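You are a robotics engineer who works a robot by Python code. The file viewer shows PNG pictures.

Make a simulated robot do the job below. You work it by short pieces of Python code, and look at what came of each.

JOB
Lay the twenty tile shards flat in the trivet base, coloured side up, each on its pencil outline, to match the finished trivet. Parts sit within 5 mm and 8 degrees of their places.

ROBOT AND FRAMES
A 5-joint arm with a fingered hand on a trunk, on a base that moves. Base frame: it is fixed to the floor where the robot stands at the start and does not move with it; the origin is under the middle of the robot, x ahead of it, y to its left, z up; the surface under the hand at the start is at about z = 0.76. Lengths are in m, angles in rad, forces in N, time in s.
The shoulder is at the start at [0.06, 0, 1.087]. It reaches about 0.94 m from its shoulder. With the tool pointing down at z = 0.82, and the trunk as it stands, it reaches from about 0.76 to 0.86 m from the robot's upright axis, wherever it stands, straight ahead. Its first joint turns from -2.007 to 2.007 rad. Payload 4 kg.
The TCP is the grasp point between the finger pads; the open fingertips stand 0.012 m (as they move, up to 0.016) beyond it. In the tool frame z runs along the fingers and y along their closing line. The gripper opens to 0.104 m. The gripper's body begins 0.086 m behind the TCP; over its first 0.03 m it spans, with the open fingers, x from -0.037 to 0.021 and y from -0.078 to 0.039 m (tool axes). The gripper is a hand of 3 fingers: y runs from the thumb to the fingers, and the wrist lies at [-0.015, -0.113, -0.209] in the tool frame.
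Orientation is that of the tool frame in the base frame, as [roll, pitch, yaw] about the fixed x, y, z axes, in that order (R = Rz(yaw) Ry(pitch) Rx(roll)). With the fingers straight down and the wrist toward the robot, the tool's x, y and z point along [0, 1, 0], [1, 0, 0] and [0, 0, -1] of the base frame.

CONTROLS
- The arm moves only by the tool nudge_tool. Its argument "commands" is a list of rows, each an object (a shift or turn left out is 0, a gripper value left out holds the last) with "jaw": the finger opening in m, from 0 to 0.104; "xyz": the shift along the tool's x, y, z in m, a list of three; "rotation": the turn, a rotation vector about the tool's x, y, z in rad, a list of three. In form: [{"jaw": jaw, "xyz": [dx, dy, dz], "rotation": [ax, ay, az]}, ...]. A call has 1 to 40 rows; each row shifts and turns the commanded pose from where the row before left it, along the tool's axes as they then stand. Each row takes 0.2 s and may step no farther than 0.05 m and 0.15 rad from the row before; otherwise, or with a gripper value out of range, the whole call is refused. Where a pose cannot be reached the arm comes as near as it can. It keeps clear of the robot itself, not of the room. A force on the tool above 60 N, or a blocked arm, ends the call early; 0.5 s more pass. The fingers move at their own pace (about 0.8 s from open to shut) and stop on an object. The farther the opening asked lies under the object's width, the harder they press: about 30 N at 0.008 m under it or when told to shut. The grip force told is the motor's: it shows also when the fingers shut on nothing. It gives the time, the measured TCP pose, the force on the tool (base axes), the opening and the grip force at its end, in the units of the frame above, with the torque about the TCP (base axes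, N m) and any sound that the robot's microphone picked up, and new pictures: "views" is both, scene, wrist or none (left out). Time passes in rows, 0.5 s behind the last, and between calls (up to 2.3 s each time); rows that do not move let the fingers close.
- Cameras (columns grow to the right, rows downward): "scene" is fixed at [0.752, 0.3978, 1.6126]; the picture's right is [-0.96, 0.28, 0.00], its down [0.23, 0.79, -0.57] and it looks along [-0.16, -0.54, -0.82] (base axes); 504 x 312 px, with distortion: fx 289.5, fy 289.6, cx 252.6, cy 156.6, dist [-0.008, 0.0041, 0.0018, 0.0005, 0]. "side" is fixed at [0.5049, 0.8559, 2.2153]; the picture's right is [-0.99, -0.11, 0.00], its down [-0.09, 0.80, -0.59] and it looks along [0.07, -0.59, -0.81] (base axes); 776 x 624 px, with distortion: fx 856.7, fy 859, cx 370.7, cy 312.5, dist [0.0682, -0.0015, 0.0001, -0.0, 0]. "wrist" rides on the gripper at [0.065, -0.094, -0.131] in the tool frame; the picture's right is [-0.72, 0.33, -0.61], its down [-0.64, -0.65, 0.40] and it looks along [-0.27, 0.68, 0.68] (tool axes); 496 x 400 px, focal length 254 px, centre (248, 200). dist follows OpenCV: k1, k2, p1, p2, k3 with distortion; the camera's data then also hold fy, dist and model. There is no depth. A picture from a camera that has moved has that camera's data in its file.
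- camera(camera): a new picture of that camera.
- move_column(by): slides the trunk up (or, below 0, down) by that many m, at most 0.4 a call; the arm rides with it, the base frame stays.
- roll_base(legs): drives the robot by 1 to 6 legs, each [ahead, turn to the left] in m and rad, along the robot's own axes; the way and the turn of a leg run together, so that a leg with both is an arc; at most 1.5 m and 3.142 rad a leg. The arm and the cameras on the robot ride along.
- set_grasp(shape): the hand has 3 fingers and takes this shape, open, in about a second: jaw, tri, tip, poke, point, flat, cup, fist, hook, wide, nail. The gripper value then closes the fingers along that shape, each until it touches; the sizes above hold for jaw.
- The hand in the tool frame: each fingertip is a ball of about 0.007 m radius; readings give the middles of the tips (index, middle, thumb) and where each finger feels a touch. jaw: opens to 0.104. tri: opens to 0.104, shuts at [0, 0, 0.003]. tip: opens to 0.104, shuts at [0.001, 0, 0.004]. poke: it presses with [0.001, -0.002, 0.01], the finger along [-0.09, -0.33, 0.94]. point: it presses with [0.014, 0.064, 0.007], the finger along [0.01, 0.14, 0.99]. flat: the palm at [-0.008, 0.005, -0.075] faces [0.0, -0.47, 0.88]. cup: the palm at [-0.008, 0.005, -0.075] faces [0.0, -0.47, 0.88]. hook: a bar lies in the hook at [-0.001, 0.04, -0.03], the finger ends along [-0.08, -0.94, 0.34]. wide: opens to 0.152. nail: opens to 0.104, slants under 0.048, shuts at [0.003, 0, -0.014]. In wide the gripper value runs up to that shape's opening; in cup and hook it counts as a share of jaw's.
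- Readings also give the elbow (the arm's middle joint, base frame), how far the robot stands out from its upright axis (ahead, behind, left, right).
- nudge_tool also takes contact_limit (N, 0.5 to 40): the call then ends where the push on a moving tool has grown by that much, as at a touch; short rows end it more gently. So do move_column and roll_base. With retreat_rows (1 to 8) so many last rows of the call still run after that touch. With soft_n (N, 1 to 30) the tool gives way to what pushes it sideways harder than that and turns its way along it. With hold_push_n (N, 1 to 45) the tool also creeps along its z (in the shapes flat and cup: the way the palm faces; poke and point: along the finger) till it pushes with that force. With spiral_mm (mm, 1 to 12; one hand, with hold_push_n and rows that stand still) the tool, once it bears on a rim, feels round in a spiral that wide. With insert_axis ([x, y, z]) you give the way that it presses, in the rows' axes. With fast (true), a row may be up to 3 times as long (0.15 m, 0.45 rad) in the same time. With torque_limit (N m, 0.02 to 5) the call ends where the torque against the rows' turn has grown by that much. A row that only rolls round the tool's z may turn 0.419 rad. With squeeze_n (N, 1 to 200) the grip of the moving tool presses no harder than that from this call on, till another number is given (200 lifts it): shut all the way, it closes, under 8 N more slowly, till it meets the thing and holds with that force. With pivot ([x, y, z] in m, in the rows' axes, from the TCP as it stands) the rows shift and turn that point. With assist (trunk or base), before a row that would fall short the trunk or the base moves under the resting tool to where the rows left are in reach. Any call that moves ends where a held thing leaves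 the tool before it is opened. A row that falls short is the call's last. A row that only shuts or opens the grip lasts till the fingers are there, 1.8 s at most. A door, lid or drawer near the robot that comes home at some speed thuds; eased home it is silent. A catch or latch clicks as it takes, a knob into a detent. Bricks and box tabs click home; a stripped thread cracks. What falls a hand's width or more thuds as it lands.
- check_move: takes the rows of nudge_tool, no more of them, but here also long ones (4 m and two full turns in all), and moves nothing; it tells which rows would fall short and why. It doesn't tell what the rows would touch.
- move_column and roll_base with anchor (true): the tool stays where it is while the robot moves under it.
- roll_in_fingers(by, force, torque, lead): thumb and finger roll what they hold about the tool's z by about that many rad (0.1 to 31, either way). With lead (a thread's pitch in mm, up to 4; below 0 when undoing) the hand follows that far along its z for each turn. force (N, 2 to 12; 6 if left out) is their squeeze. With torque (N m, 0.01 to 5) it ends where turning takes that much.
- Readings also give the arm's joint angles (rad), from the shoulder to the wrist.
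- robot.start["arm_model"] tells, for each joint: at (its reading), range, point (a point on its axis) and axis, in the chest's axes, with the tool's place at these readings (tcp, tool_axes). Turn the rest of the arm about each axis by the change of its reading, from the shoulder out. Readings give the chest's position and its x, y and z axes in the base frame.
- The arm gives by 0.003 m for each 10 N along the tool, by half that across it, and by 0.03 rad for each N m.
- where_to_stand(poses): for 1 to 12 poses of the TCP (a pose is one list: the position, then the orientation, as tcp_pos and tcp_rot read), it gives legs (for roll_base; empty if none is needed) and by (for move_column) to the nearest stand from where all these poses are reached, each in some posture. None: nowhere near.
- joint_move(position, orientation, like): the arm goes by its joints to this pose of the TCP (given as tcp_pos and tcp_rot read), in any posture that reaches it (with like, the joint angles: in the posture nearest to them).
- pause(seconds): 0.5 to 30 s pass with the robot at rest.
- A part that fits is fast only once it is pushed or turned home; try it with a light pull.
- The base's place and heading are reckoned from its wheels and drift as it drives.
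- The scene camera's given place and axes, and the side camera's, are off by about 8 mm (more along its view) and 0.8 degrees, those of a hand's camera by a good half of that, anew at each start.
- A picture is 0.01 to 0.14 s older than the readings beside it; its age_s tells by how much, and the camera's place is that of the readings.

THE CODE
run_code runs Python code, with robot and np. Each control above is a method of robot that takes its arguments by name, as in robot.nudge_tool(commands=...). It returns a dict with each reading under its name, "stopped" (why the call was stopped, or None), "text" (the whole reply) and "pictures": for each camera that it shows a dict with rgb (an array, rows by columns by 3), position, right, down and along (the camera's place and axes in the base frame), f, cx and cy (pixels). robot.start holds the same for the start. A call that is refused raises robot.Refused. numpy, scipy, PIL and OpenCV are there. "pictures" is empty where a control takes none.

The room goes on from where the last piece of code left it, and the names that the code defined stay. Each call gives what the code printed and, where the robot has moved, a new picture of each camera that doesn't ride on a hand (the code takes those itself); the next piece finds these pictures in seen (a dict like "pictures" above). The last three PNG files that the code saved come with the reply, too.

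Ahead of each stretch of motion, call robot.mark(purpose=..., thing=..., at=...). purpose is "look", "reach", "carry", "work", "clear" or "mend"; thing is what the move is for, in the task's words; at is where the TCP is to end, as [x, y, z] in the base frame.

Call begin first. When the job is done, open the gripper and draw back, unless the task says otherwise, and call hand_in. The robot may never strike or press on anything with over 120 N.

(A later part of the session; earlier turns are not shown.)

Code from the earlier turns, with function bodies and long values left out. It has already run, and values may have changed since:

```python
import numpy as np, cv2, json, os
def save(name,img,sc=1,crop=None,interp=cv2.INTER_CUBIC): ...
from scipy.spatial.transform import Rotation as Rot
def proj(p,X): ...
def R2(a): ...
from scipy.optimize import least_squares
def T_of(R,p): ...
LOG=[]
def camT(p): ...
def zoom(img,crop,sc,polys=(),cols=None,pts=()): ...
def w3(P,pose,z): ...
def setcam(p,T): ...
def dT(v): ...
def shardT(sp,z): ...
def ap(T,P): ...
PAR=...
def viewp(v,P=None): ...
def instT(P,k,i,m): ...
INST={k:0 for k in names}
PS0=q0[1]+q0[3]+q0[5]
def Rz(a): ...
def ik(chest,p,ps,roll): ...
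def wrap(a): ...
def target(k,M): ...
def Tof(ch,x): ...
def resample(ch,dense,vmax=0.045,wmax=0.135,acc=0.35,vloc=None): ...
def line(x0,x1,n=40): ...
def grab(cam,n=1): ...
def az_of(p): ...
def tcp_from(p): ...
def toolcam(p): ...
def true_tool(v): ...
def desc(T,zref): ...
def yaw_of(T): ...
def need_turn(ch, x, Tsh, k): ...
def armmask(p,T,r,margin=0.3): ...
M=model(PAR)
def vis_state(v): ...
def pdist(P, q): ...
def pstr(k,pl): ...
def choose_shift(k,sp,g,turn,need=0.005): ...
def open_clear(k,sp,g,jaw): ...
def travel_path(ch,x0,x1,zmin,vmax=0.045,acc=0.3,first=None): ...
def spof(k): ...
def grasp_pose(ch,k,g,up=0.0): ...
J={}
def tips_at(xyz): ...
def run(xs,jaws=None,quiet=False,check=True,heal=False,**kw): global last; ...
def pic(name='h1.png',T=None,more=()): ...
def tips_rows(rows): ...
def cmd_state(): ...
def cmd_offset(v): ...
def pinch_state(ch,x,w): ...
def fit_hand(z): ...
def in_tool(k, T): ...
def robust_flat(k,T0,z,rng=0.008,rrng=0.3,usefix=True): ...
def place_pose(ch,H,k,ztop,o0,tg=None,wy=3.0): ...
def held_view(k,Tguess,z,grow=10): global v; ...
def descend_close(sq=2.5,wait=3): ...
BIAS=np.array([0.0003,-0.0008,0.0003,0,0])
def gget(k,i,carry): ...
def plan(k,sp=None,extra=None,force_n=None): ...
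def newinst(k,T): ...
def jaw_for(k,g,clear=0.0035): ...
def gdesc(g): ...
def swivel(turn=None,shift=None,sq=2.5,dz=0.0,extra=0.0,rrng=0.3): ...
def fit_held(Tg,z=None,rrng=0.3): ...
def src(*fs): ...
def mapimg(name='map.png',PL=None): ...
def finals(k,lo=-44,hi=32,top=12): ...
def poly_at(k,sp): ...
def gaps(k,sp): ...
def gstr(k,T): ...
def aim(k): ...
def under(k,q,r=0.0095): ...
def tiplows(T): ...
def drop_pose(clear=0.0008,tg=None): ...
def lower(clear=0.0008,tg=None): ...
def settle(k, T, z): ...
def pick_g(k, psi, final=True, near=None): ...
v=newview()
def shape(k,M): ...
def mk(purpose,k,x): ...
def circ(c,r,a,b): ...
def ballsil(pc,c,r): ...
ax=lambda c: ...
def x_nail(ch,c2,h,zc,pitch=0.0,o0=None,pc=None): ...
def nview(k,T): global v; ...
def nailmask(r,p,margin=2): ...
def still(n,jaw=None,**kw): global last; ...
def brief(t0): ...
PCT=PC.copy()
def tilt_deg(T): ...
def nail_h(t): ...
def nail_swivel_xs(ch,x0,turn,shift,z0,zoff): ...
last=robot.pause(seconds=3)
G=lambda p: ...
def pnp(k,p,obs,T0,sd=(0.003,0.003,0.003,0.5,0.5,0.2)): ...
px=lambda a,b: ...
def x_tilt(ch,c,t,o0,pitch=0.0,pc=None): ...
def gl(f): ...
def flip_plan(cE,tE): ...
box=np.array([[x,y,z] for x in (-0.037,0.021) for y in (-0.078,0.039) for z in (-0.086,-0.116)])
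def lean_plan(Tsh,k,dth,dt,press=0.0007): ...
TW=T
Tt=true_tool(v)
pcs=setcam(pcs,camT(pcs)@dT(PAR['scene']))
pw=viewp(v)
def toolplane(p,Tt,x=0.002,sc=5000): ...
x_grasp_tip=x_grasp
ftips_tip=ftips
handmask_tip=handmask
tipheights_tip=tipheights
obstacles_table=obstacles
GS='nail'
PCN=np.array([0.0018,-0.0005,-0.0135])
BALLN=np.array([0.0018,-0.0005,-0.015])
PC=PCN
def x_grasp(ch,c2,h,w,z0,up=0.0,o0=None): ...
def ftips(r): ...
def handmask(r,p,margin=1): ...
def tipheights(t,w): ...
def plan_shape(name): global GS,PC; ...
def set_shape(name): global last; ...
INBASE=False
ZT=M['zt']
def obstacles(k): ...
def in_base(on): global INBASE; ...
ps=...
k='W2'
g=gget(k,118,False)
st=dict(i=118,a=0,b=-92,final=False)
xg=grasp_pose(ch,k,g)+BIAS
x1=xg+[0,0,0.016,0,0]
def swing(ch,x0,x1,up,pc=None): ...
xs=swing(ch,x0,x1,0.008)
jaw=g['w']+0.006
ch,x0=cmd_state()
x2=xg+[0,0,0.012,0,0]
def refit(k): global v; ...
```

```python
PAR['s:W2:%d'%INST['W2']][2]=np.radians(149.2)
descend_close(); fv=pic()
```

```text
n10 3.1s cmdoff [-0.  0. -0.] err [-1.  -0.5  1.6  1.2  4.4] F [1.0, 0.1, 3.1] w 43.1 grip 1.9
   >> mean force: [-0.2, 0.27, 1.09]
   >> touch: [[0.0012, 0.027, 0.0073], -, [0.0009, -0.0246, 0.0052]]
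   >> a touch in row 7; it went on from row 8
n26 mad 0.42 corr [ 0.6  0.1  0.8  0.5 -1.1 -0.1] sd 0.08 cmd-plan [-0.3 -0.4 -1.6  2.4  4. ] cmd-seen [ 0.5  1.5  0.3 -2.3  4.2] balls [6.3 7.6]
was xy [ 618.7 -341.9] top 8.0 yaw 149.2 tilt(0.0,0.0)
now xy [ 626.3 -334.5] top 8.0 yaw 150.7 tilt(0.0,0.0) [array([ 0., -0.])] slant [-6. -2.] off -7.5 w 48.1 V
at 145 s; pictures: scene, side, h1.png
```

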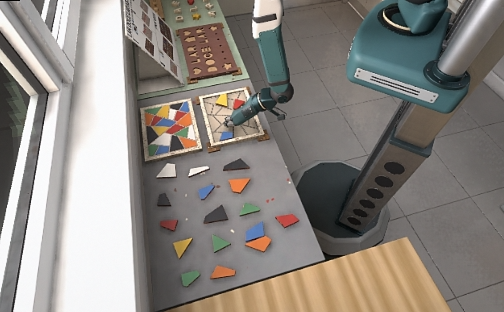

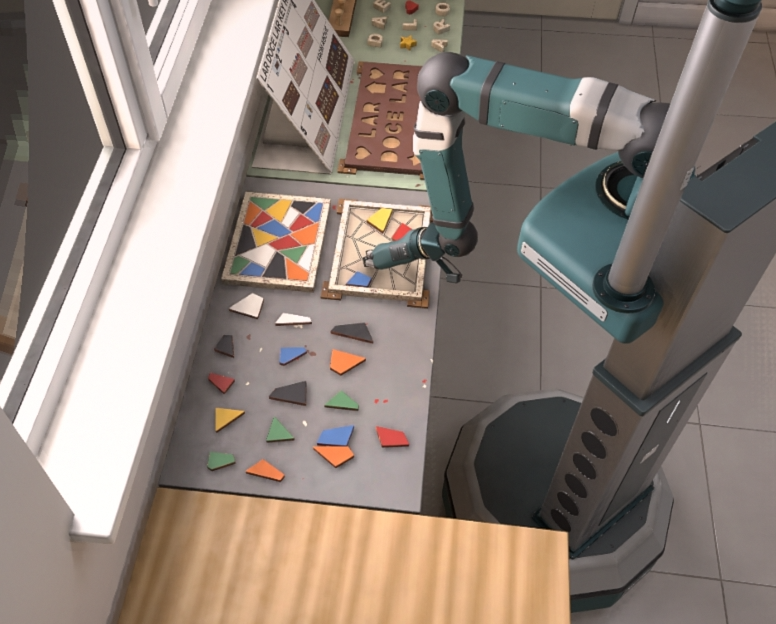

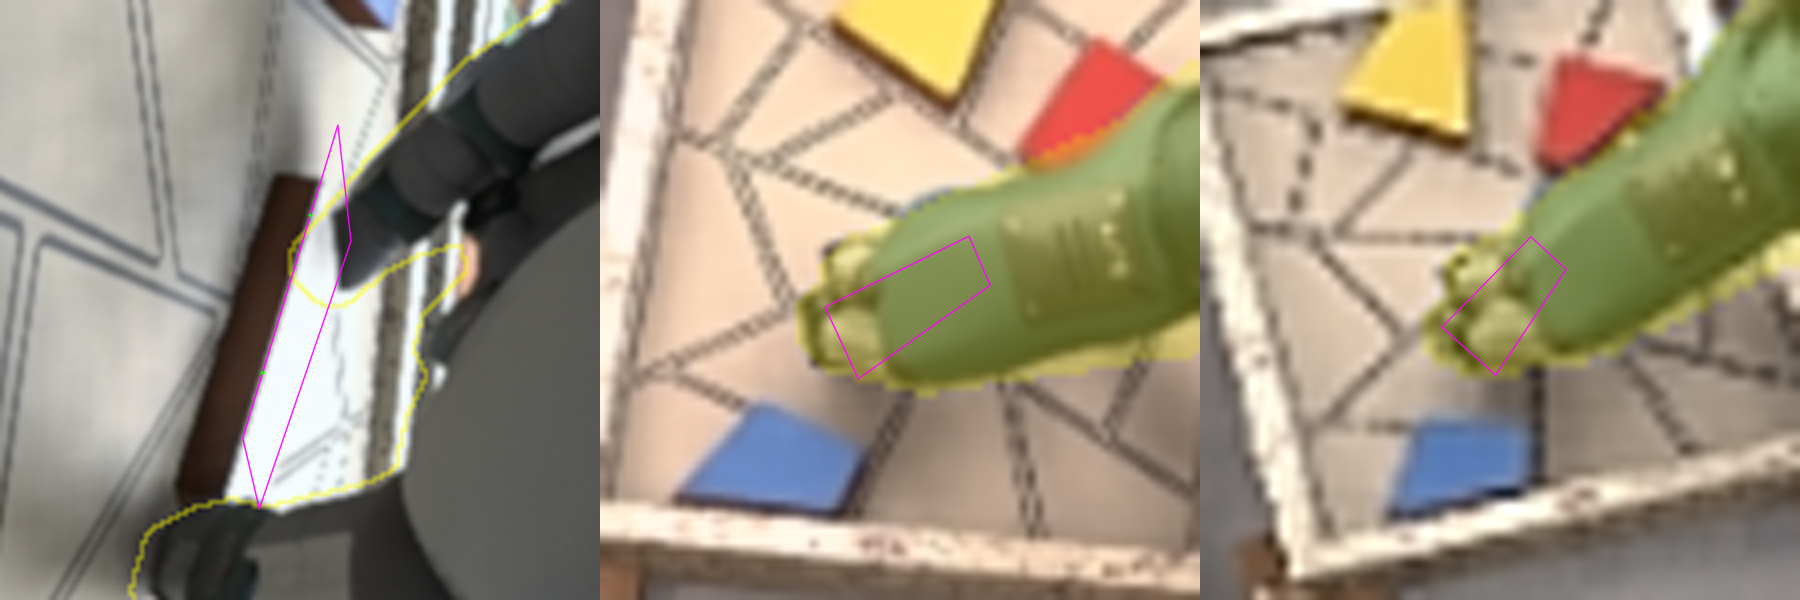

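```python
J['T']=instT(PAR,'W2',INST['W2'],M); print(in_tool('W2',J['T']))
swivel(shift=np.array([-0.008,0.004])); fv=pic()
```

```text
slant [-1. -3.] off -4.4 w 48.0
turn -92.0 shift [-0.008  0.004] psi end -46
  n19 4.2s cmdoff [-1.  0. -0.] err [-0.3  0.4 -0.3  2.7 -1.7] F [0.2, 0.7, 0.3] w 43.1 grip 2.5
   >> touch: [[0.0005, 0.0234, 0.0043], -, [0.0013, -0.0248, 0.0031]]
n49 mad 0.19 corr [-0.5  0.6 -1.  -1.5  2.  -1.3] sd 0.10 balls [7.7 9.1] cmd-seen [-0.  -2.   0.6 -6.2  3. ]
expect xy [ 615.1 -343.7] top 8.0 yaw 57.2 tilt(0.0,0.0)
free   xy [ 614.6 -341.5] top 10.2 yaw 58.5 tilt(-11.1,-3.2) [array([ 0., -0.]), array([-0.1,  0.1]), array([0., 0.])]
flat   xy [ 617.  -344.2] top 8.0 yaw 58.7 tilt(-0.0,0.0) [array([0.3, 0.2]), array([-0.3,  1.4]), array([0.2, 0.4])] slant [ 1. -1.] off -4.1 w 48.0
still needs -48.5
at 149 s; pictures: scene, side, h1.png
```

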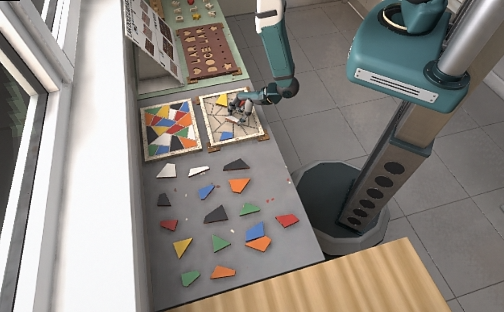

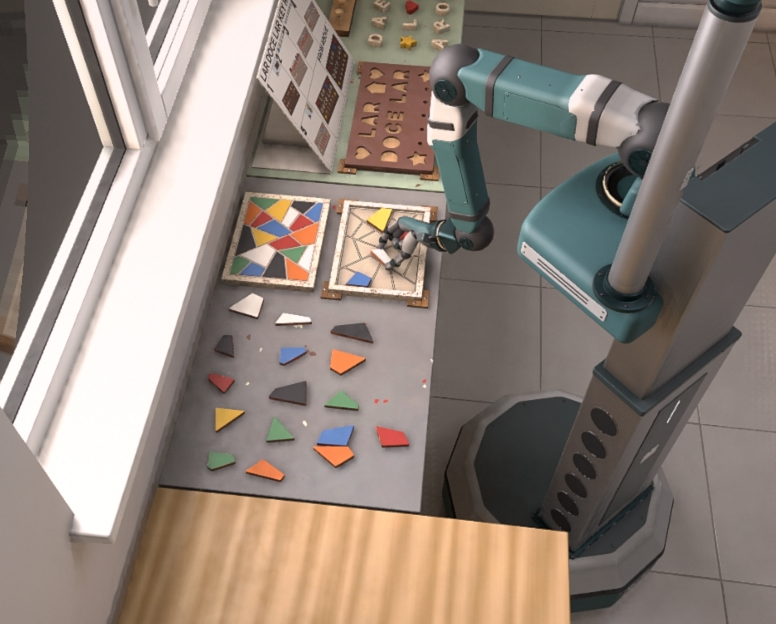

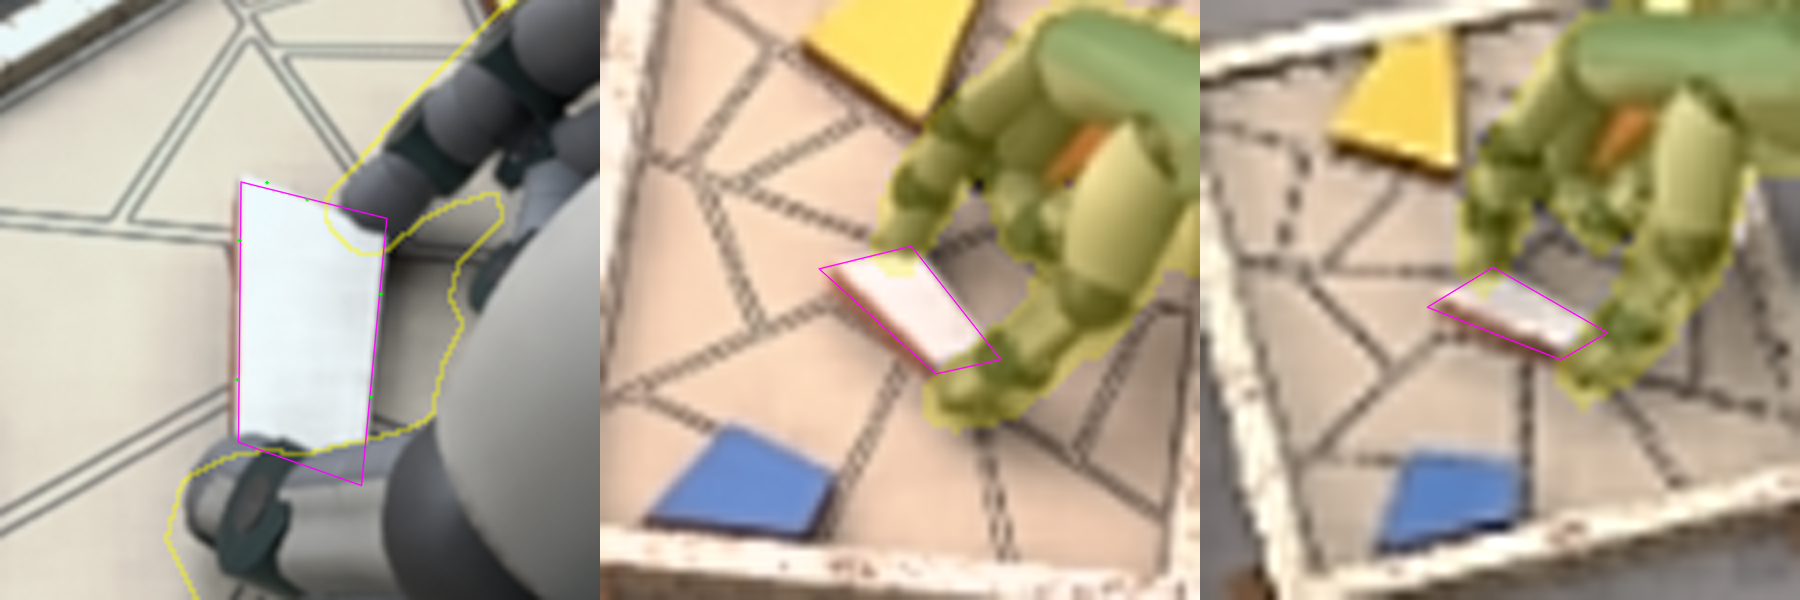

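```python
def nail_room(k,sp,g,turn=0.0,shift=np.zeros(2),jaw=None,n=8):
    # least room beside the low-lying finger ends in the nail shape
    ob=obstacles(k); best=9; c0_=sp[:2]+R2(sp[2])@g['mid']
    for u in np.linspace(0,1,n if turn else 1):
        w=(g['w']+0.008 if jaw is None else jaw) if u==0 else g['w']-0.003; cc=c0_+shift*min(1,1.5*u); h=g['h']+sp[2]+turn*u; d=np.array([np.cos(h),np.sin(h)])
        for O in ob:
            if np.abs(O.mean(0)-cc).max()>0.2 and np.ptp(O,axis=0).max()<0.12: continue
            best=min(best,*[pdist(O,cc+d*s*(w/2+e))-r_ for s,e,r_ in ((1,0.007,0.007),(1,0.019,0.005),(-1,0.007,0.008),(-1,0.018,0.008),(-1,0.029,0.007))])
    return best
def regrip_nail(k,g,st,purpose='reach',rise_first=False):
    jaw=min(0.046,jaw_for(k,g,0.005)); sp=spof(k); print('regrip',gdesc(g),'jaw %.0f'%(jaw*1e3),'psi %.0f'%np.degrees(wrap(g['h']+sp[2]-az_of(sp))),'nail room %.1f'%(nail_room(k,sp,g,jaw=jaw)*1e3))
    ch,x0=cmd_state(); old=GS; plan_shape('nail'); xg=grasp_pose(ch,k,g)+BIAS; x1=xg+[0,0,0.012,0,0]; plan_shape(old); mk(purpose,k,xg)
    xa=x0+[0,0,0.013,0,0]
    if rise_first: run(np.array([x0,x0,x0,x0*0.5+xa*0.5,xa]),[None,last['gripper_width']+0.011,None,None,None],squeeze_n=200)
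    if GS!='nail': set_shape('nail')
    xs=swing(ch,xa,x1,0.004); pre=[] if rise_first else [x0,x0*0.55+xa*0.45]
    xs=np.array(pre+list(xs)); jw=[None]*len(xs); jw[min(len(pre)+1,len(xs)-1)]=jaw; run(xs,jw,heal=True,squeeze_n=200)
    J.clear(); J.update(k=k,st=st,g=g,jaw=jaw); refit(k)
k='W2'; Ts=settle(k,J['Tfree'],M['zt']); print(desc(Ts,M['zt'])); newinst(k,Ts)
i,g,ps=pick_g(k,45.5); print(i,ps,gdesc(g),nail_room(k,spof(k),g,np.radians(-48)))
regrip_nail(k,g,dict(i=i,a=0,b=-48,final=True),'mend'); fv=pic()
```

```text
xy [ 616.6 -340.9] top 8.0 yaw 58.5 tilt(0.0,0.0)
163 44.69433932290579 slant [21. 30.] w 25 off 0.0 corner 21.5 0.027921447588665674
regrip slant [21. 30.] w 25 off 0.0 corner 21.5 jaw 33 psi 45 nail room 27.9
  shape nail 0.9s w 91 None
  n19 5.7s cmdoff [0. 0. 0.] err [ 0.3 -1.2  0.4  3.5  2.1] F [-0.4, 0.2, 0.7] w 32.5 grip 0.0
n26 mad 0.32 corr [-0.6  0.9  0.2  1.6 -2.8 -0.2] sd 0.08 cmd-seen [ 0.3  1.5  0.4 -6.9  3.9] shard moved [-0.1 -0.9  0.9] [array([ 0., -0.]), array([-0.,  0.])]
at 155 s; pictures: scene, side, h1.png
```

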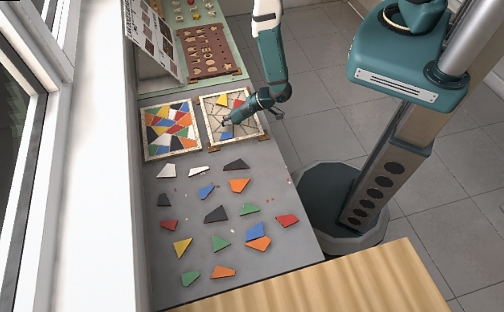

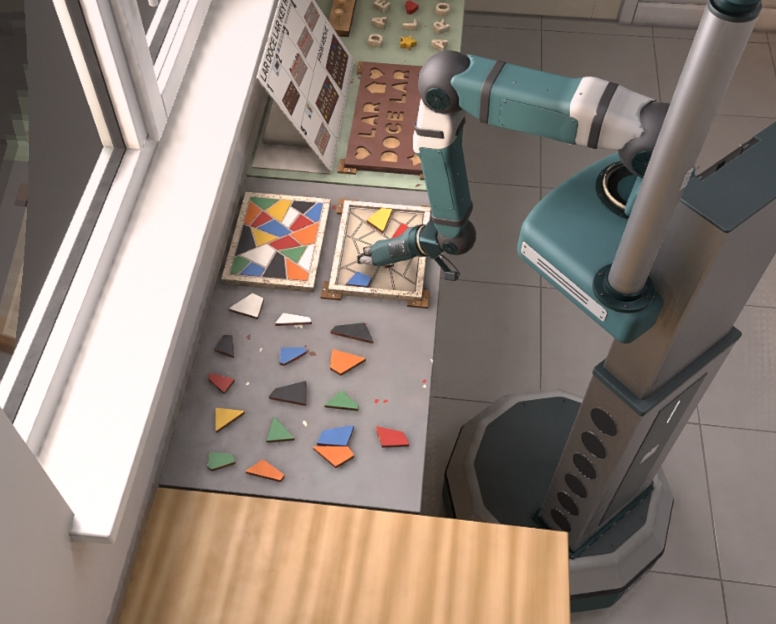

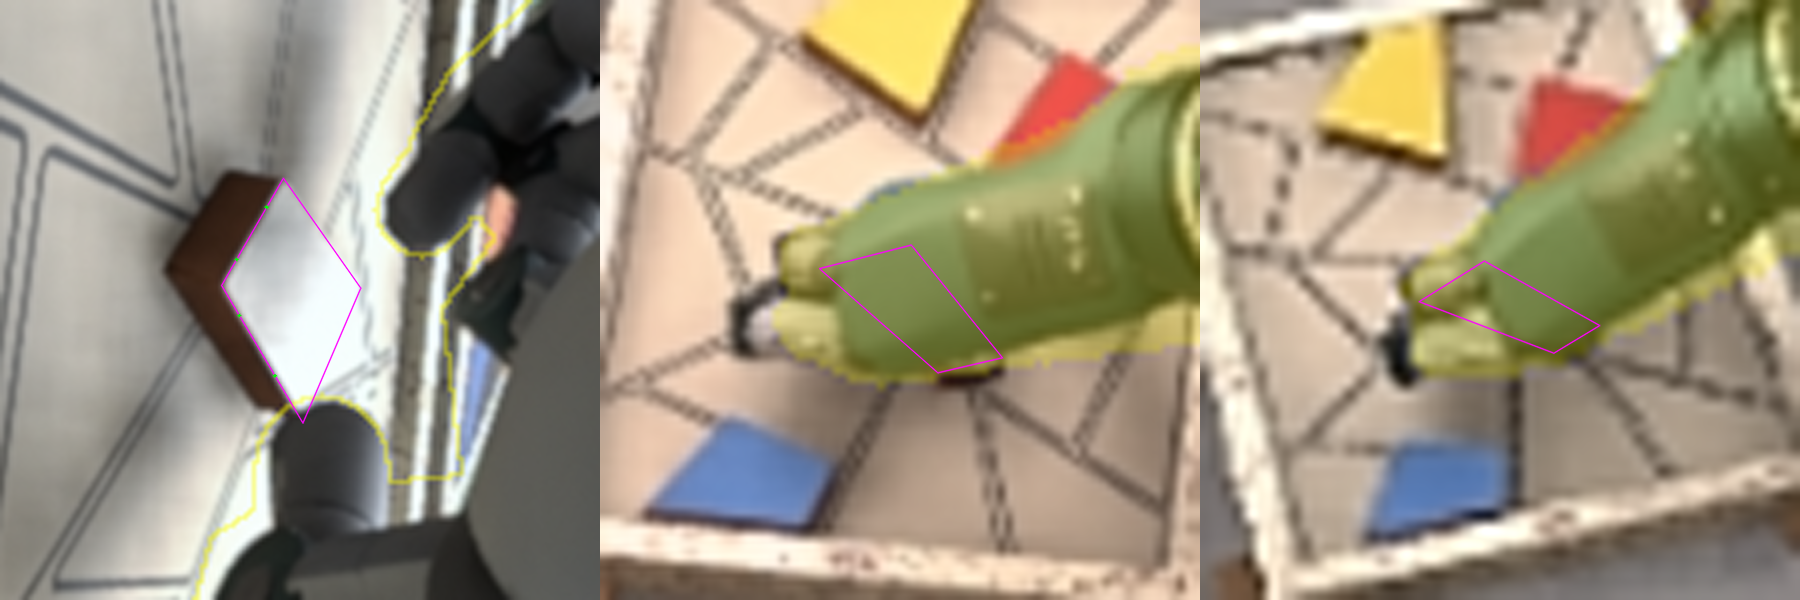

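```python
def touch_close(xs_pre,xg,sq=2.5,wait=3,jaws=None):
    # ends with a slow last stretch down to a touch, then shuts
    xs=list(xs_pre)+[xg+[0,0,z,0,0] for z in (0.0015,0.0,-0.0012,-0.0024)]; n=len(xs)
    jw=([None]*n if jaws is None else list(jaws)+[None]*(n-len(jaws)))
    e=np.array([0,0,-0.0005 if GS=='nail' else 0,0,0]); ex=[xs[-1]]+[xs[-1]+e]*wait
    return run(np.array(xs+ex),jw+[0.0]+[None]*wait,squeeze_n=sq,contact_limit=1.2,retreat_rows=1+wait)
descend_close(sq=4); print(last['fingertips']); fv=pic()
```

```text
n10 3.3s cmdoff [-0.  0. -0.] err [0.3 0.5 2.3 1.6 3. ] F [0.4, -0.2, 3.0] w 19.4 grip 2.6
   >> mean force: [-0.08, -0.3, 2.05]
   >> touch: [[0.0008, 0.0111, -0.0082], -, [0.0029, -0.0129, -0.0114]]
   >> a touch in row 6; it went on from row 7
n23 mad 0.51 corr [-1.3  0.7  0.4  3.3  0.1  1.6] sd 0.16 cmd-plan [ 0.   0.3 -1.   0.1  0.6] cmd-seen [-0.4  1.4  0.3 -5.2  4. ] balls [6.8 7.2]
was xy [ 616.5 -341.8] top 8.0 yaw 59.4 tilt(0.0,0.0)
now xy [ 622.1 -347.3] top 8.0 yaw 48.9 tilt(0.0,-0.0) [array([ 0.6, -0.7]), array([-0.2,  0.3]), array([-1. ,  1.1])] slant [15.  5.] off 6.8 w 22.1
[[0.003, 0.0157, -0.013], [-0.0091, -0.0033, -0.0516], [0.0033, -0.0191, -0.0152]]
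at 159 s; pictures: scene, side, h1.png
```

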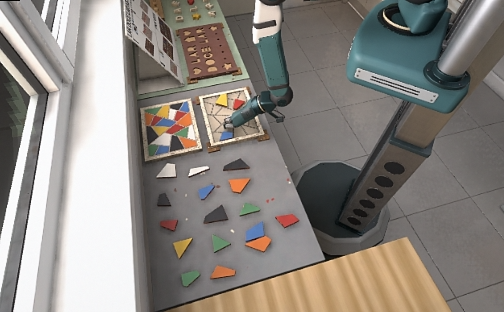

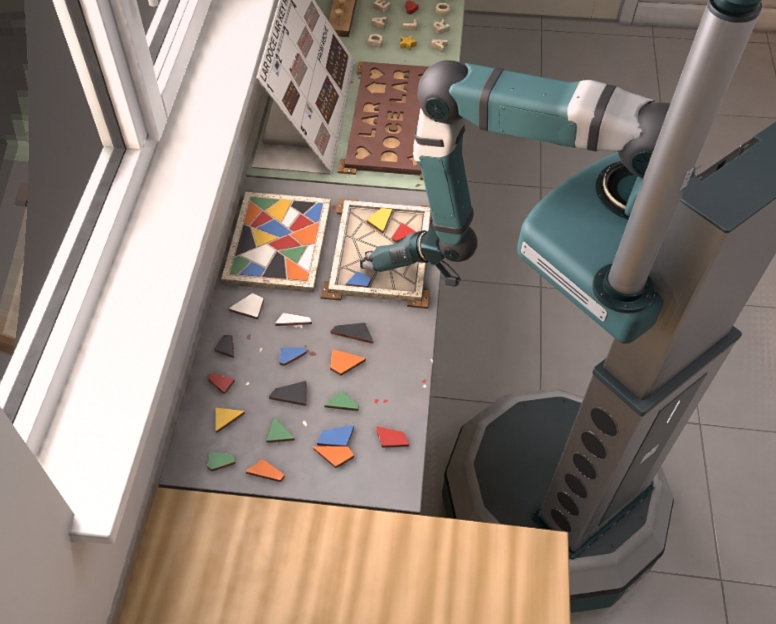

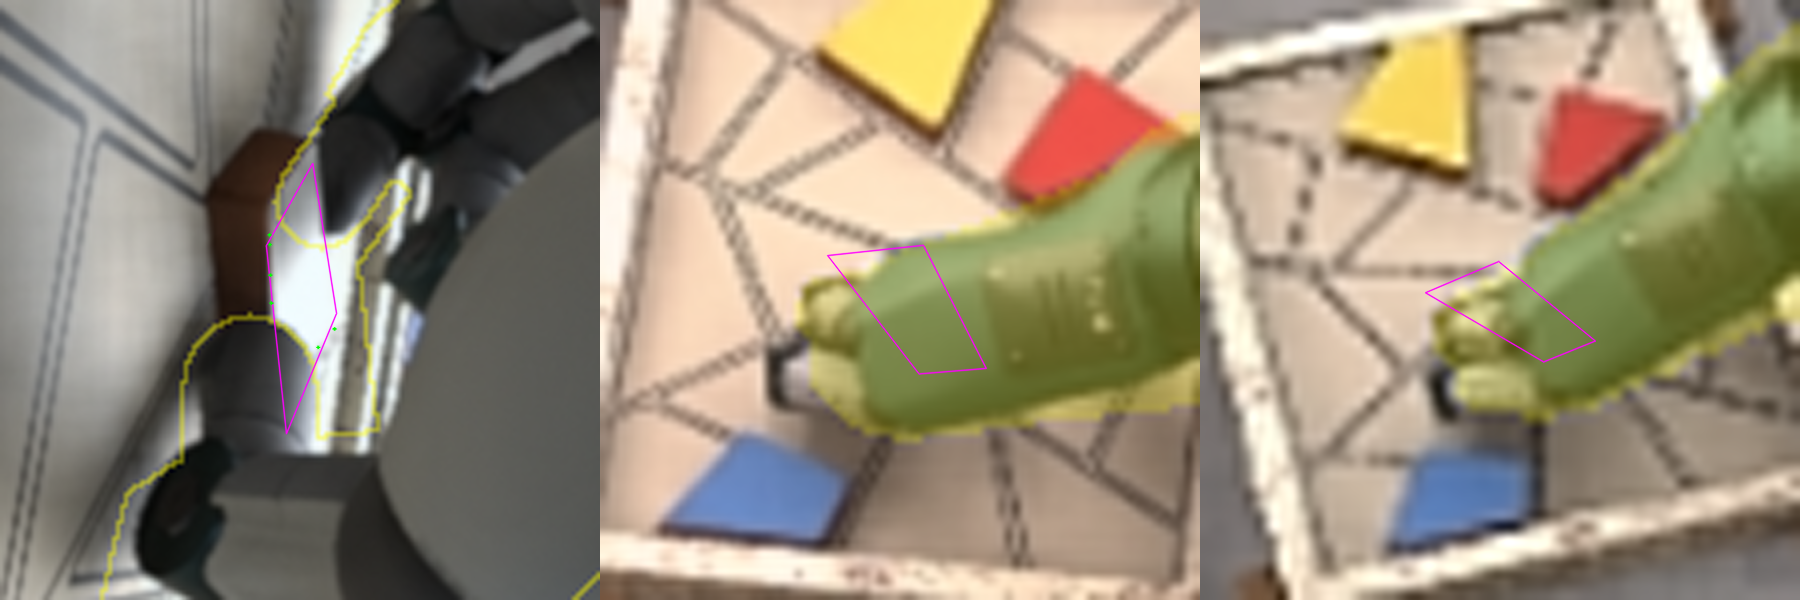

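```python
Tt=true_tool(v); cc_=ap(Tt,[PC])[0]; J['T']=shardT([cc_[0],cc_[1],np.radians(45)],M['zf']+M['th']); print(in_tool('W2',J['T']))
J['st']=dict(a=0,b=-35,final=True); swivel(shift=np.array([0.0,-0.004]),sq=4); print(last['fingertips']); fv=pic()
```

```text
slant [ 9. -1.] off -0.5 w 23.2
turn -34.7 shift [ 0.    -0.004] psi end 12
  n9 2.3s cmdoff [ 0. -0.  0.] err [ 0.   0.7 -0.2 -5.7  6.3] F [0.2, 0.0, 1.4] w 19.4 grip 3.4
   >> touch: [[-0.0003, 0.0097, -0.0104], -, [0.0023, -0.0132, -0.013]]
n39 mad 0.32 corr [-0.1  0.7  0.7  1.7 -1.4 -0.8] sd 0.07 balls [6.9 7.2] cmd-seen [ 1.  -0.2  0.7  1.9 -1.6]
expect xy [ 616.7 -345.6] top 8.0 yaw 10.3 tilt(0.0,0.0)
free   xy [ 616.9 -348.4] top 7.9 yaw 10.1 tilt(-3.9,0.8) [array([ 0., -0.]), array([-0.1,  0.1]), array([ 0.7, -0.7])]
flat   xy [ 616.2 -348. ] top 8.0 yaw 9.8 tilt(-0.0,0.0) [array([-0.1,  0.1]), array([0.1, 0. ]), array([1.3, 0.5])] slant [ 8. -1.] off 3.0 w 22.6
still needs 0.2
[[0.0031, 0.0153, -0.014], [-0.0096, -0.0041, -0.0537], [0.0033, -0.0191, -0.0152]]
at 161 s; pictures: scene, side, h1.png
```

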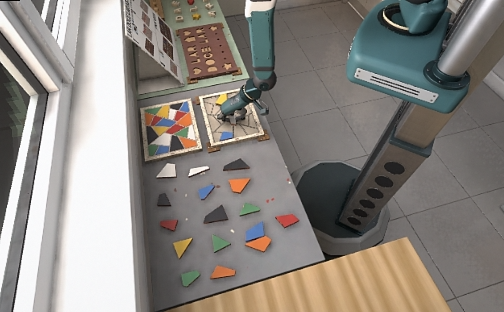

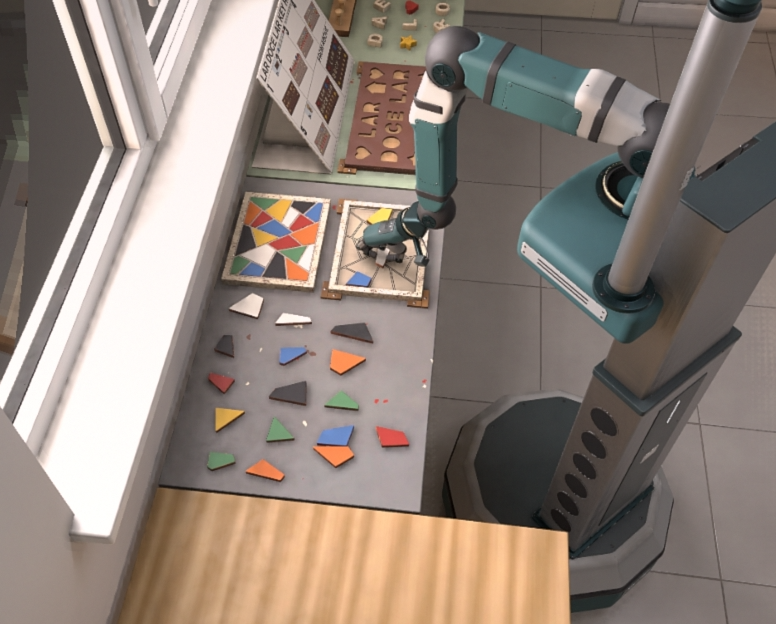

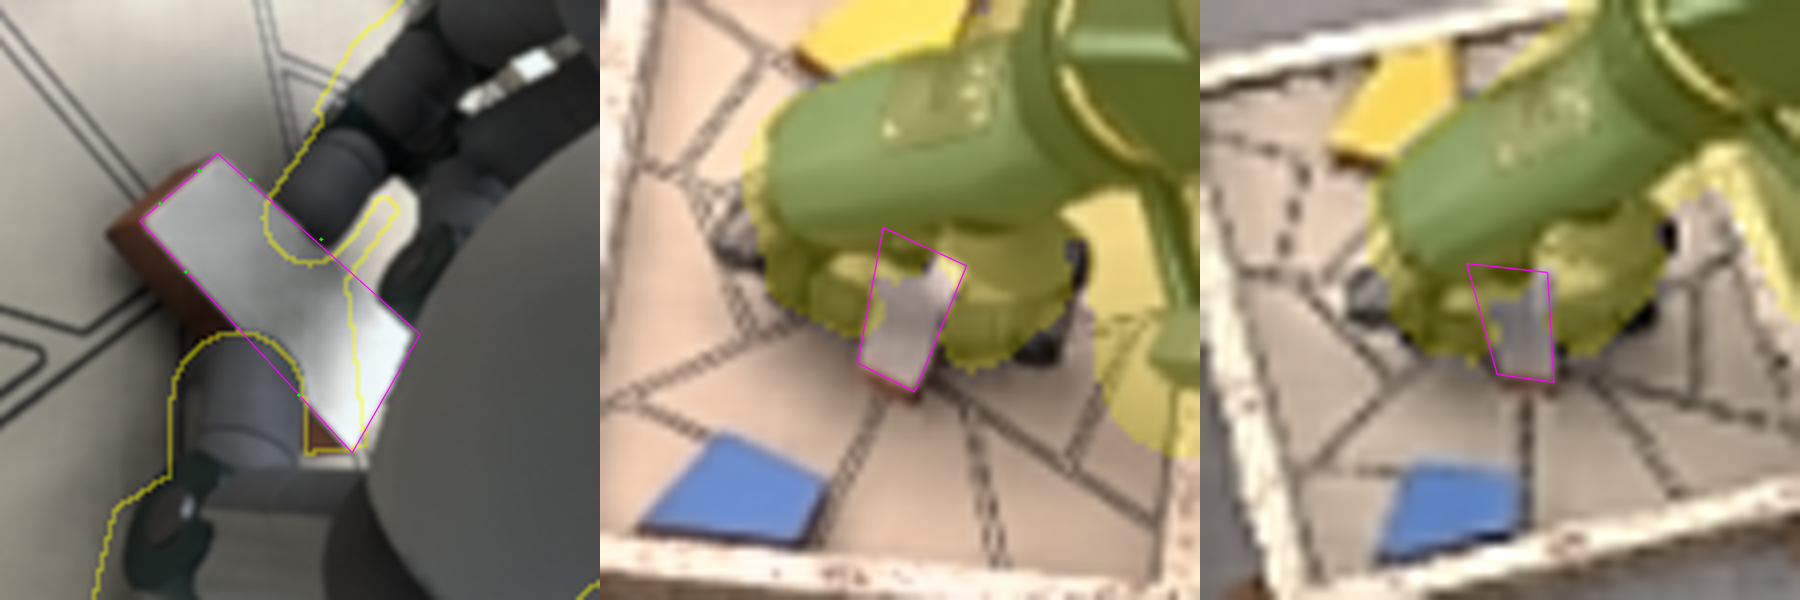

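```python
def gridimg(p,crop,sc,mask=None):
    im=zoom(np.clip(p['rgb']/230,0,1)**0.6*255,crop,sc)
    if mask is not None:
        m_=cv2.resize(mask[crop[1]:crop[3],crop[0]:crop[2]].astype(np.uint8),None,fx=sc,fy=sc,interpolation=cv2.INTER_NEAREST); e=m_-cv2.erode(m_,np.ones((3,3))); im[e>0]=(255,255,0)
    for a in range((crop[0]//10+1)*10,crop[2],10):
        for b in range((crop[1]//10+1)*10,crop[3],10):
            q=(int((a-crop[0]+0.5)*sc),int((b-crop[1]+0.5)*sc)); cv2.circle(im,q,3 if a%50==0 and b%50==0 else 1,(255,0,255),-1)
    return im
pc_=toolcam(viewp(v)); print(proj(pc_,ftips(last)))
save('a.png',np.hstack([gridimg(viewp(v),(180,140,340,380),5,v['mask']),gridimg(pw,(180,140,340,380),5)]))
```

```text
[[260.07036593 231.85905047]
 [316.54468791 250.08224719]
 [242.22083255 277.39104828]]
at 161 s; pictures: a.png
```

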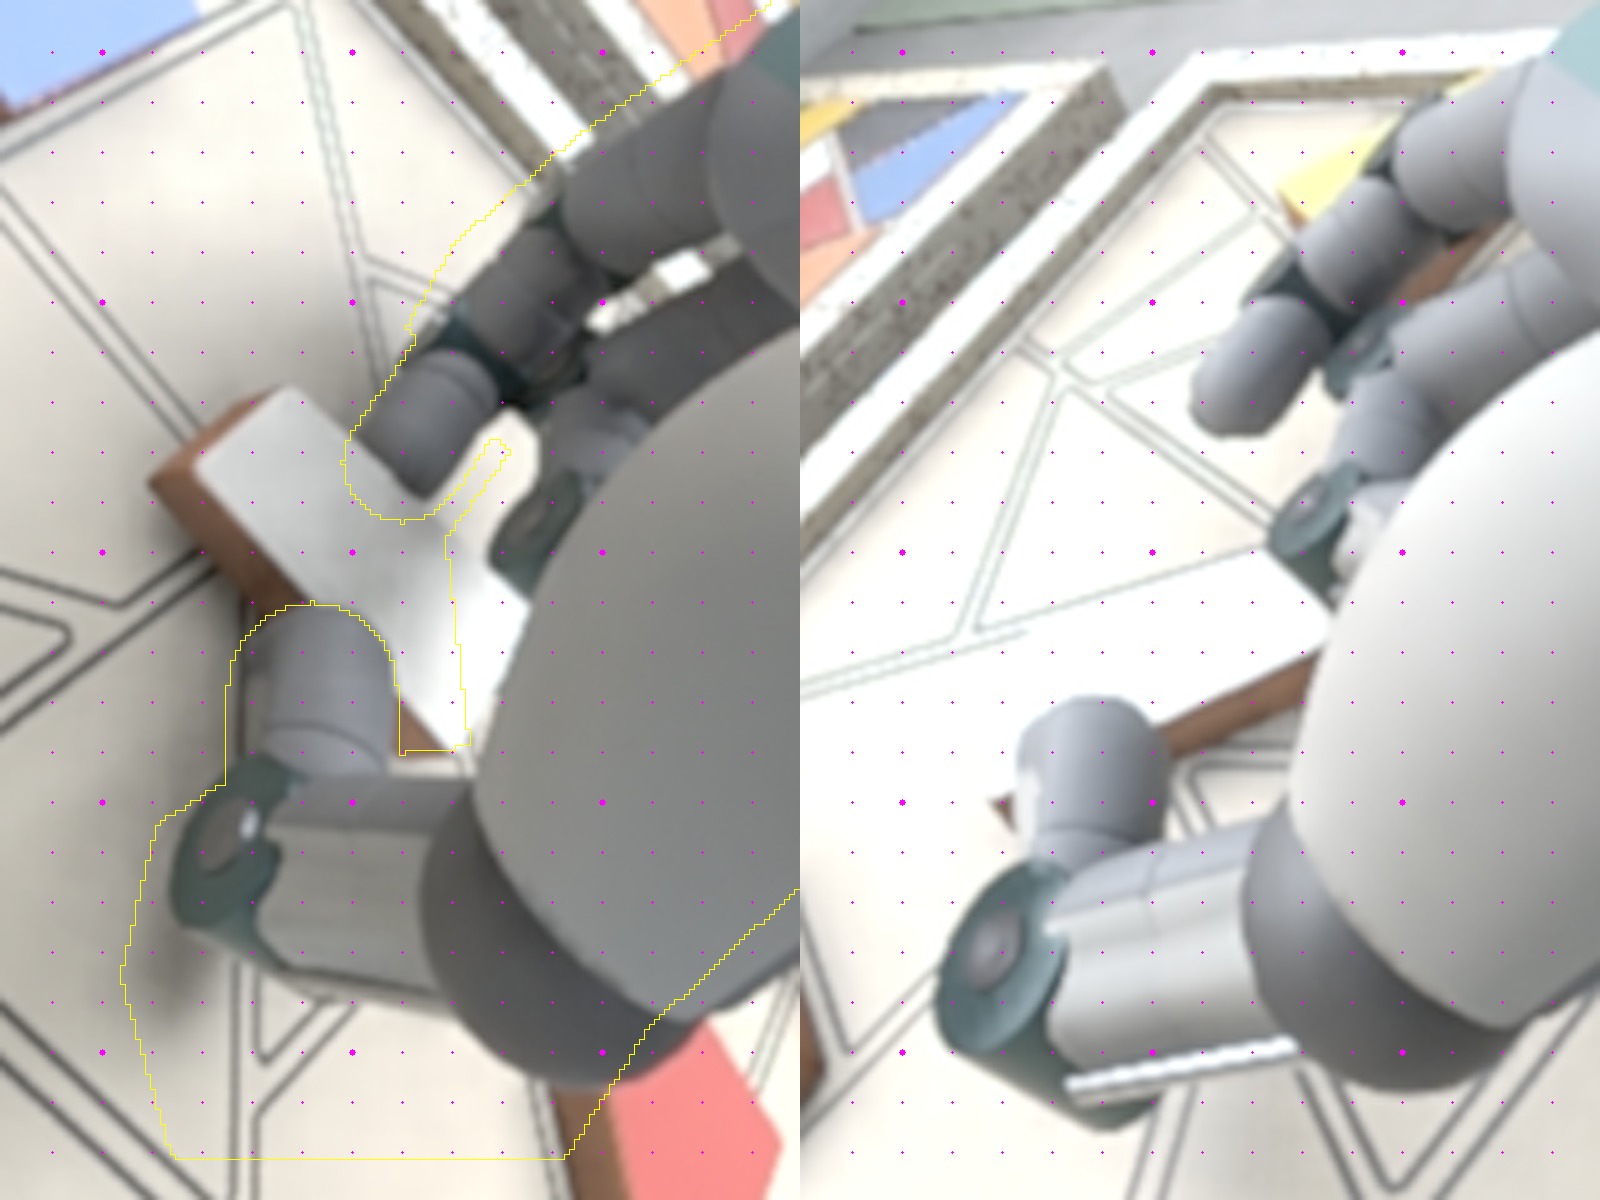

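```python
NM0=np.array([(330,142),(321,153),(292,172),(283,185),(272,196),(262,208),(254,219),(252,228),(256,236),(264,239),(272,233),(280,221),(287,224),(287,234),(280,243),(277,252),(285,261),(279,280),(274,294),(259,294),(259,278),(256,266),(246,260),(238,261),(230,268),(230,290),(222,297),(215,312),(214,323),(236,338),(250,342),(270,346),(283,355),(297,358),(312,353),(322,344),(340,333)],float)
NM1=np.array([(335,140),(326,151),(300,162),(290,175),(280,186),(268,198),(261,211),(257,220),(261,227),(268,228),(274,227),(284,213),(289,221),(286,232),(275,241),(273,250),(286,263),(281,280),(277,301),(254,307),(254,290),(250,283),(242,279),(232,280),(223,289),(223,312),(213,321),(207,338),(211,350),(240,367),(252,361),(281,353),(290,357),(302,358),(316,354),(326,343),(340,334)],float)
def nailmask(r,p,margin=2):
    w=r['gripper_width']
    if w>0.05: return handmask_tip(r,p,margin+3)
    u=(w-0.0194)/(0.0423-0.0194); P=np.r_[NM0*(1-u)+NM1*u,[(388,288),(400,325),(430,362),(478,400),(496,400),(496,163),(400,140),(342,136)]]; mk_=np.zeros((400,496),np.uint8)
    cv2.fillPoly(mk_,[np.round(P*8).astype(np.int32)],1,8,3); margin=max(margin,2)
    return cv2.dilate(mk_,cv2.getStructuringElement(cv2.MORPH_ELLIPSE,(2*margin+1,)*2))>0
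held_view('W2',J['T'],M['zf']); print(v['q']); fit_held(J['T']); print('needs',np.degrees(need_turn(ch,vis_state(v)[1],J['T'],'W2'))); fv=pic()
def tipz(): return (BALLN[2] if GS=='nail' else PCT[2])-PCT[2]
def carry(hover=0.014,setH=True,zmin=0.05,purpose='carry'):
    k=J['k']; ch,x0=cmd_state(); pre=[x0]
    if setH:
        xv=vis_state(v)[1]; J['H']=np.linalg.inv(true_tool(v))@J['T']; dn=need_turn(ch,xv,J['T'],k); w=J['g'].get('wb',J['g']['w'])
        if abs(dn)>np.radians(1.0):
            cA,h0=pinch_state(ch,x0,w); xa=x_grasp(ch,cA[:2],h0,w,M['zt']); d=x_grasp(ch,cA[:2],h0+dn,w,M['zt'])-xa; n=max(1,int(np.ceil(np.abs(d[3:]).max()/0.07)))
            pre=list(line(x0,x0+d,n+1)); cv_,_=pinch_state(ch,xv,w); Ts=T_of(Rz(dn),cv_-Rz(dn)@cv_)@J['T']; J['H']=np.linalg.inv(Tof(ch,xv+d))@Ts
        pre+=[pre[-1]+[0,0,0.0015,0,0],pre[-1]+[0,0,0.0045,0,0]]
    x0=pre[-1]
    xh,Ts=place_pose(ch,J['H'],k,M['zf']+M['th']+hover,x0[3:],aim(k)); print('plan',desc(Ts,M['zf'])); xh=xh+BIAS
    xs=travel_path(ch,x0,xh,ZT+zmin+tipz(),vmax=0.04,acc=0.15); mk(purpose,k,xh-[0,0,hover,0,0])
    r=run(np.r_[pre[:-1],xs] if len(pre)>1 else xs,heal=True); assert r['stopped'] is None,r['stopped']
    INST.pop(k,None); held_view(k,tcp_from(robot.camera(camera='wrist')['pictures']['wrist'])@J['H'],M['zf'])
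    print(v['q'],'cmd-seen',(cmd_offset(v)*1e3).round(1)); fit_hand(M['zf']); print('gaps',gstr(k,J['T']))
```

```text
n42 mad 0.34 corr [-0.   0.7  0.7  1.7 -1.8 -0.6] sd 0.06
expect xy [ 616.2 -348. ] top 8.0 yaw 9.8 tilt(-0.0,0.0)
free   xy [ 616.2 -348.2] top 8.1 yaw 9.3 tilt(-0.1,0.7) [array([-0.,  0.]), array([ 0., -0.])]
flat   xy [ 616.2 -348. ] top 8.0 yaw 9.8 tilt(-0.0,0.0) [array([-0.1,  0.1]), array([ 0., -0.])] slant [ 8. -1.] off 3.1 w 22.6
needs 0.2325117952842034
at 161 s; pictures: h1.png
```

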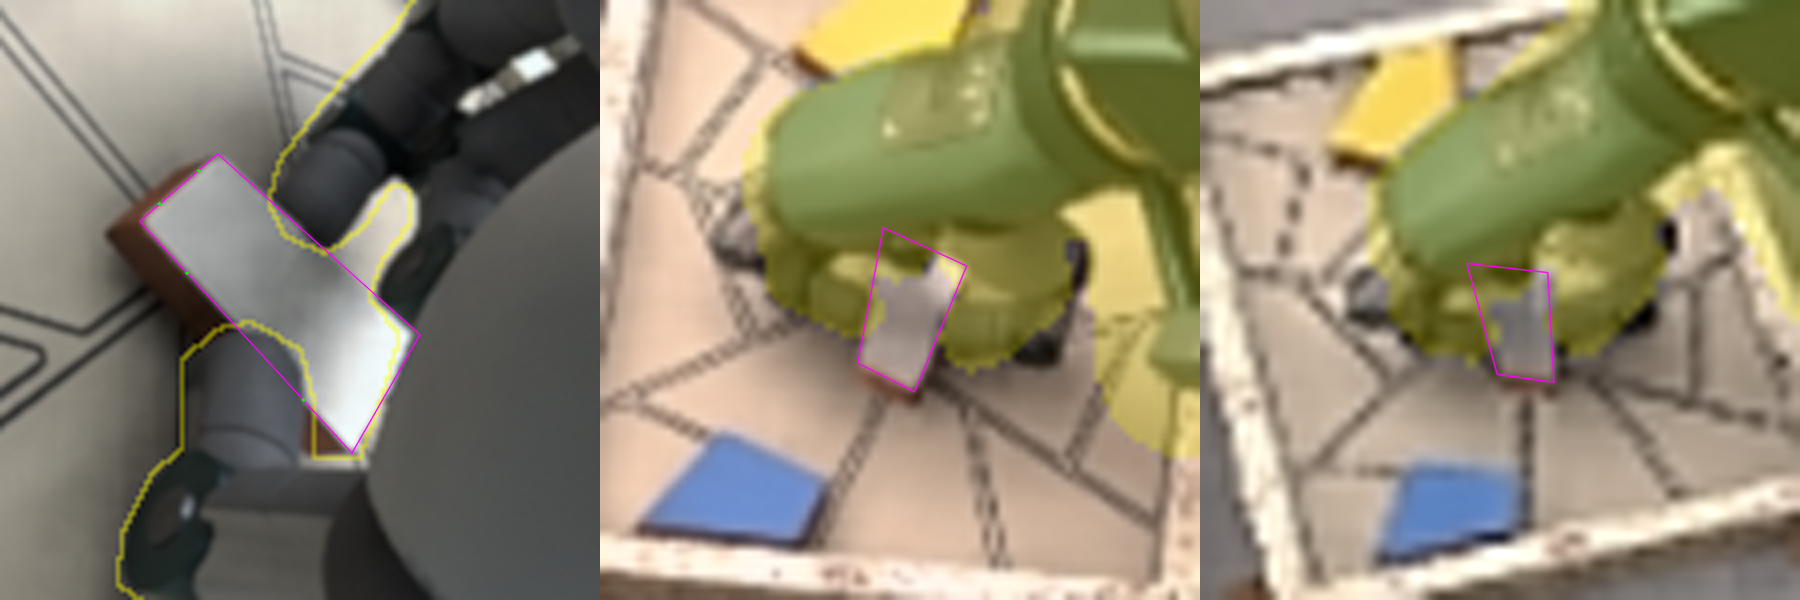

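```python
def level_H(H,ch,x):
    # the shard swung about the pinch line until it is as level as it gets
    Tt=Tof(ch,x); Ts=Tt@H; y=Tt[:3,1]; n=Ts[:3,2]; u=np.cross(y,[0,0,1.]); u/=np.linalg.norm(u); w_=np.cross(u,y); a=-np.arctan2(n@u,n@w_)
    R=Rot.from_rotvec(np.array([0,a,0])).as_matrix(); c=PC; H2=T_of(R,c-R@c)@H
    if abs((Tt@H2)[:3,2]@u)>1e-3: R=R.T; H2=T_of(R,c-R@c)@H
    return H2
carry(hover=0.015,zmin=0.042,purpose='mend'); in_base(False); fv=pic(more=[('W2',shardT(target('W2',M),M['zf']+M['th']+0.015))]); xp=drop_pose()
```

```text
plan xy [ 602.6 -433.6] top 23.0 yaw -0.2 tilt(0.1,0.2)
  n8 2.1s cmdoff [-0.  0. -0.] err [ 0.3 -0.2 -0.1  2.4  1.5] F [-0.1, 0.5, 0.6] w 19.3 grip 3.0
   >> touch: [[0.0006, 0.0104, -0.011], -, [0.0004, -0.0127, -0.012]]
n39 mad 0.16 corr [-0.9 -0.4  0.4  1.4 -2.1 -0.4] sd 0.06 cmd-seen [ 1.  -0.6  0.9 -4.3  3. ]
rigid xy [ 601.8 -433.9] top 22.3 yaw 0.0 tilt(0.3,0.1)
fit   xy [ 601.8 -433.8] top 22.3 yaw -0.2 tilt(-0.7,-1.8) [array([-0.,  0.]), array([0., 0.]), array([ 0.5, -0. ])] low 13.4
off target [-0.7 -0.3 -0.3]
gaps {'R2': np.float64(2.0), 'Y2': np.float64(3.6)}
aim [ 0.1 -0.1 -0.2] plan xy [ 602.6 -433.6] top 17.2 yaw -0.1 tilt(-0.0,-0.0) under tips [['Y2'], ['R2']] tip lows [8.8 9.1]
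at 163 s; pictures: scene, side, h1.png
```

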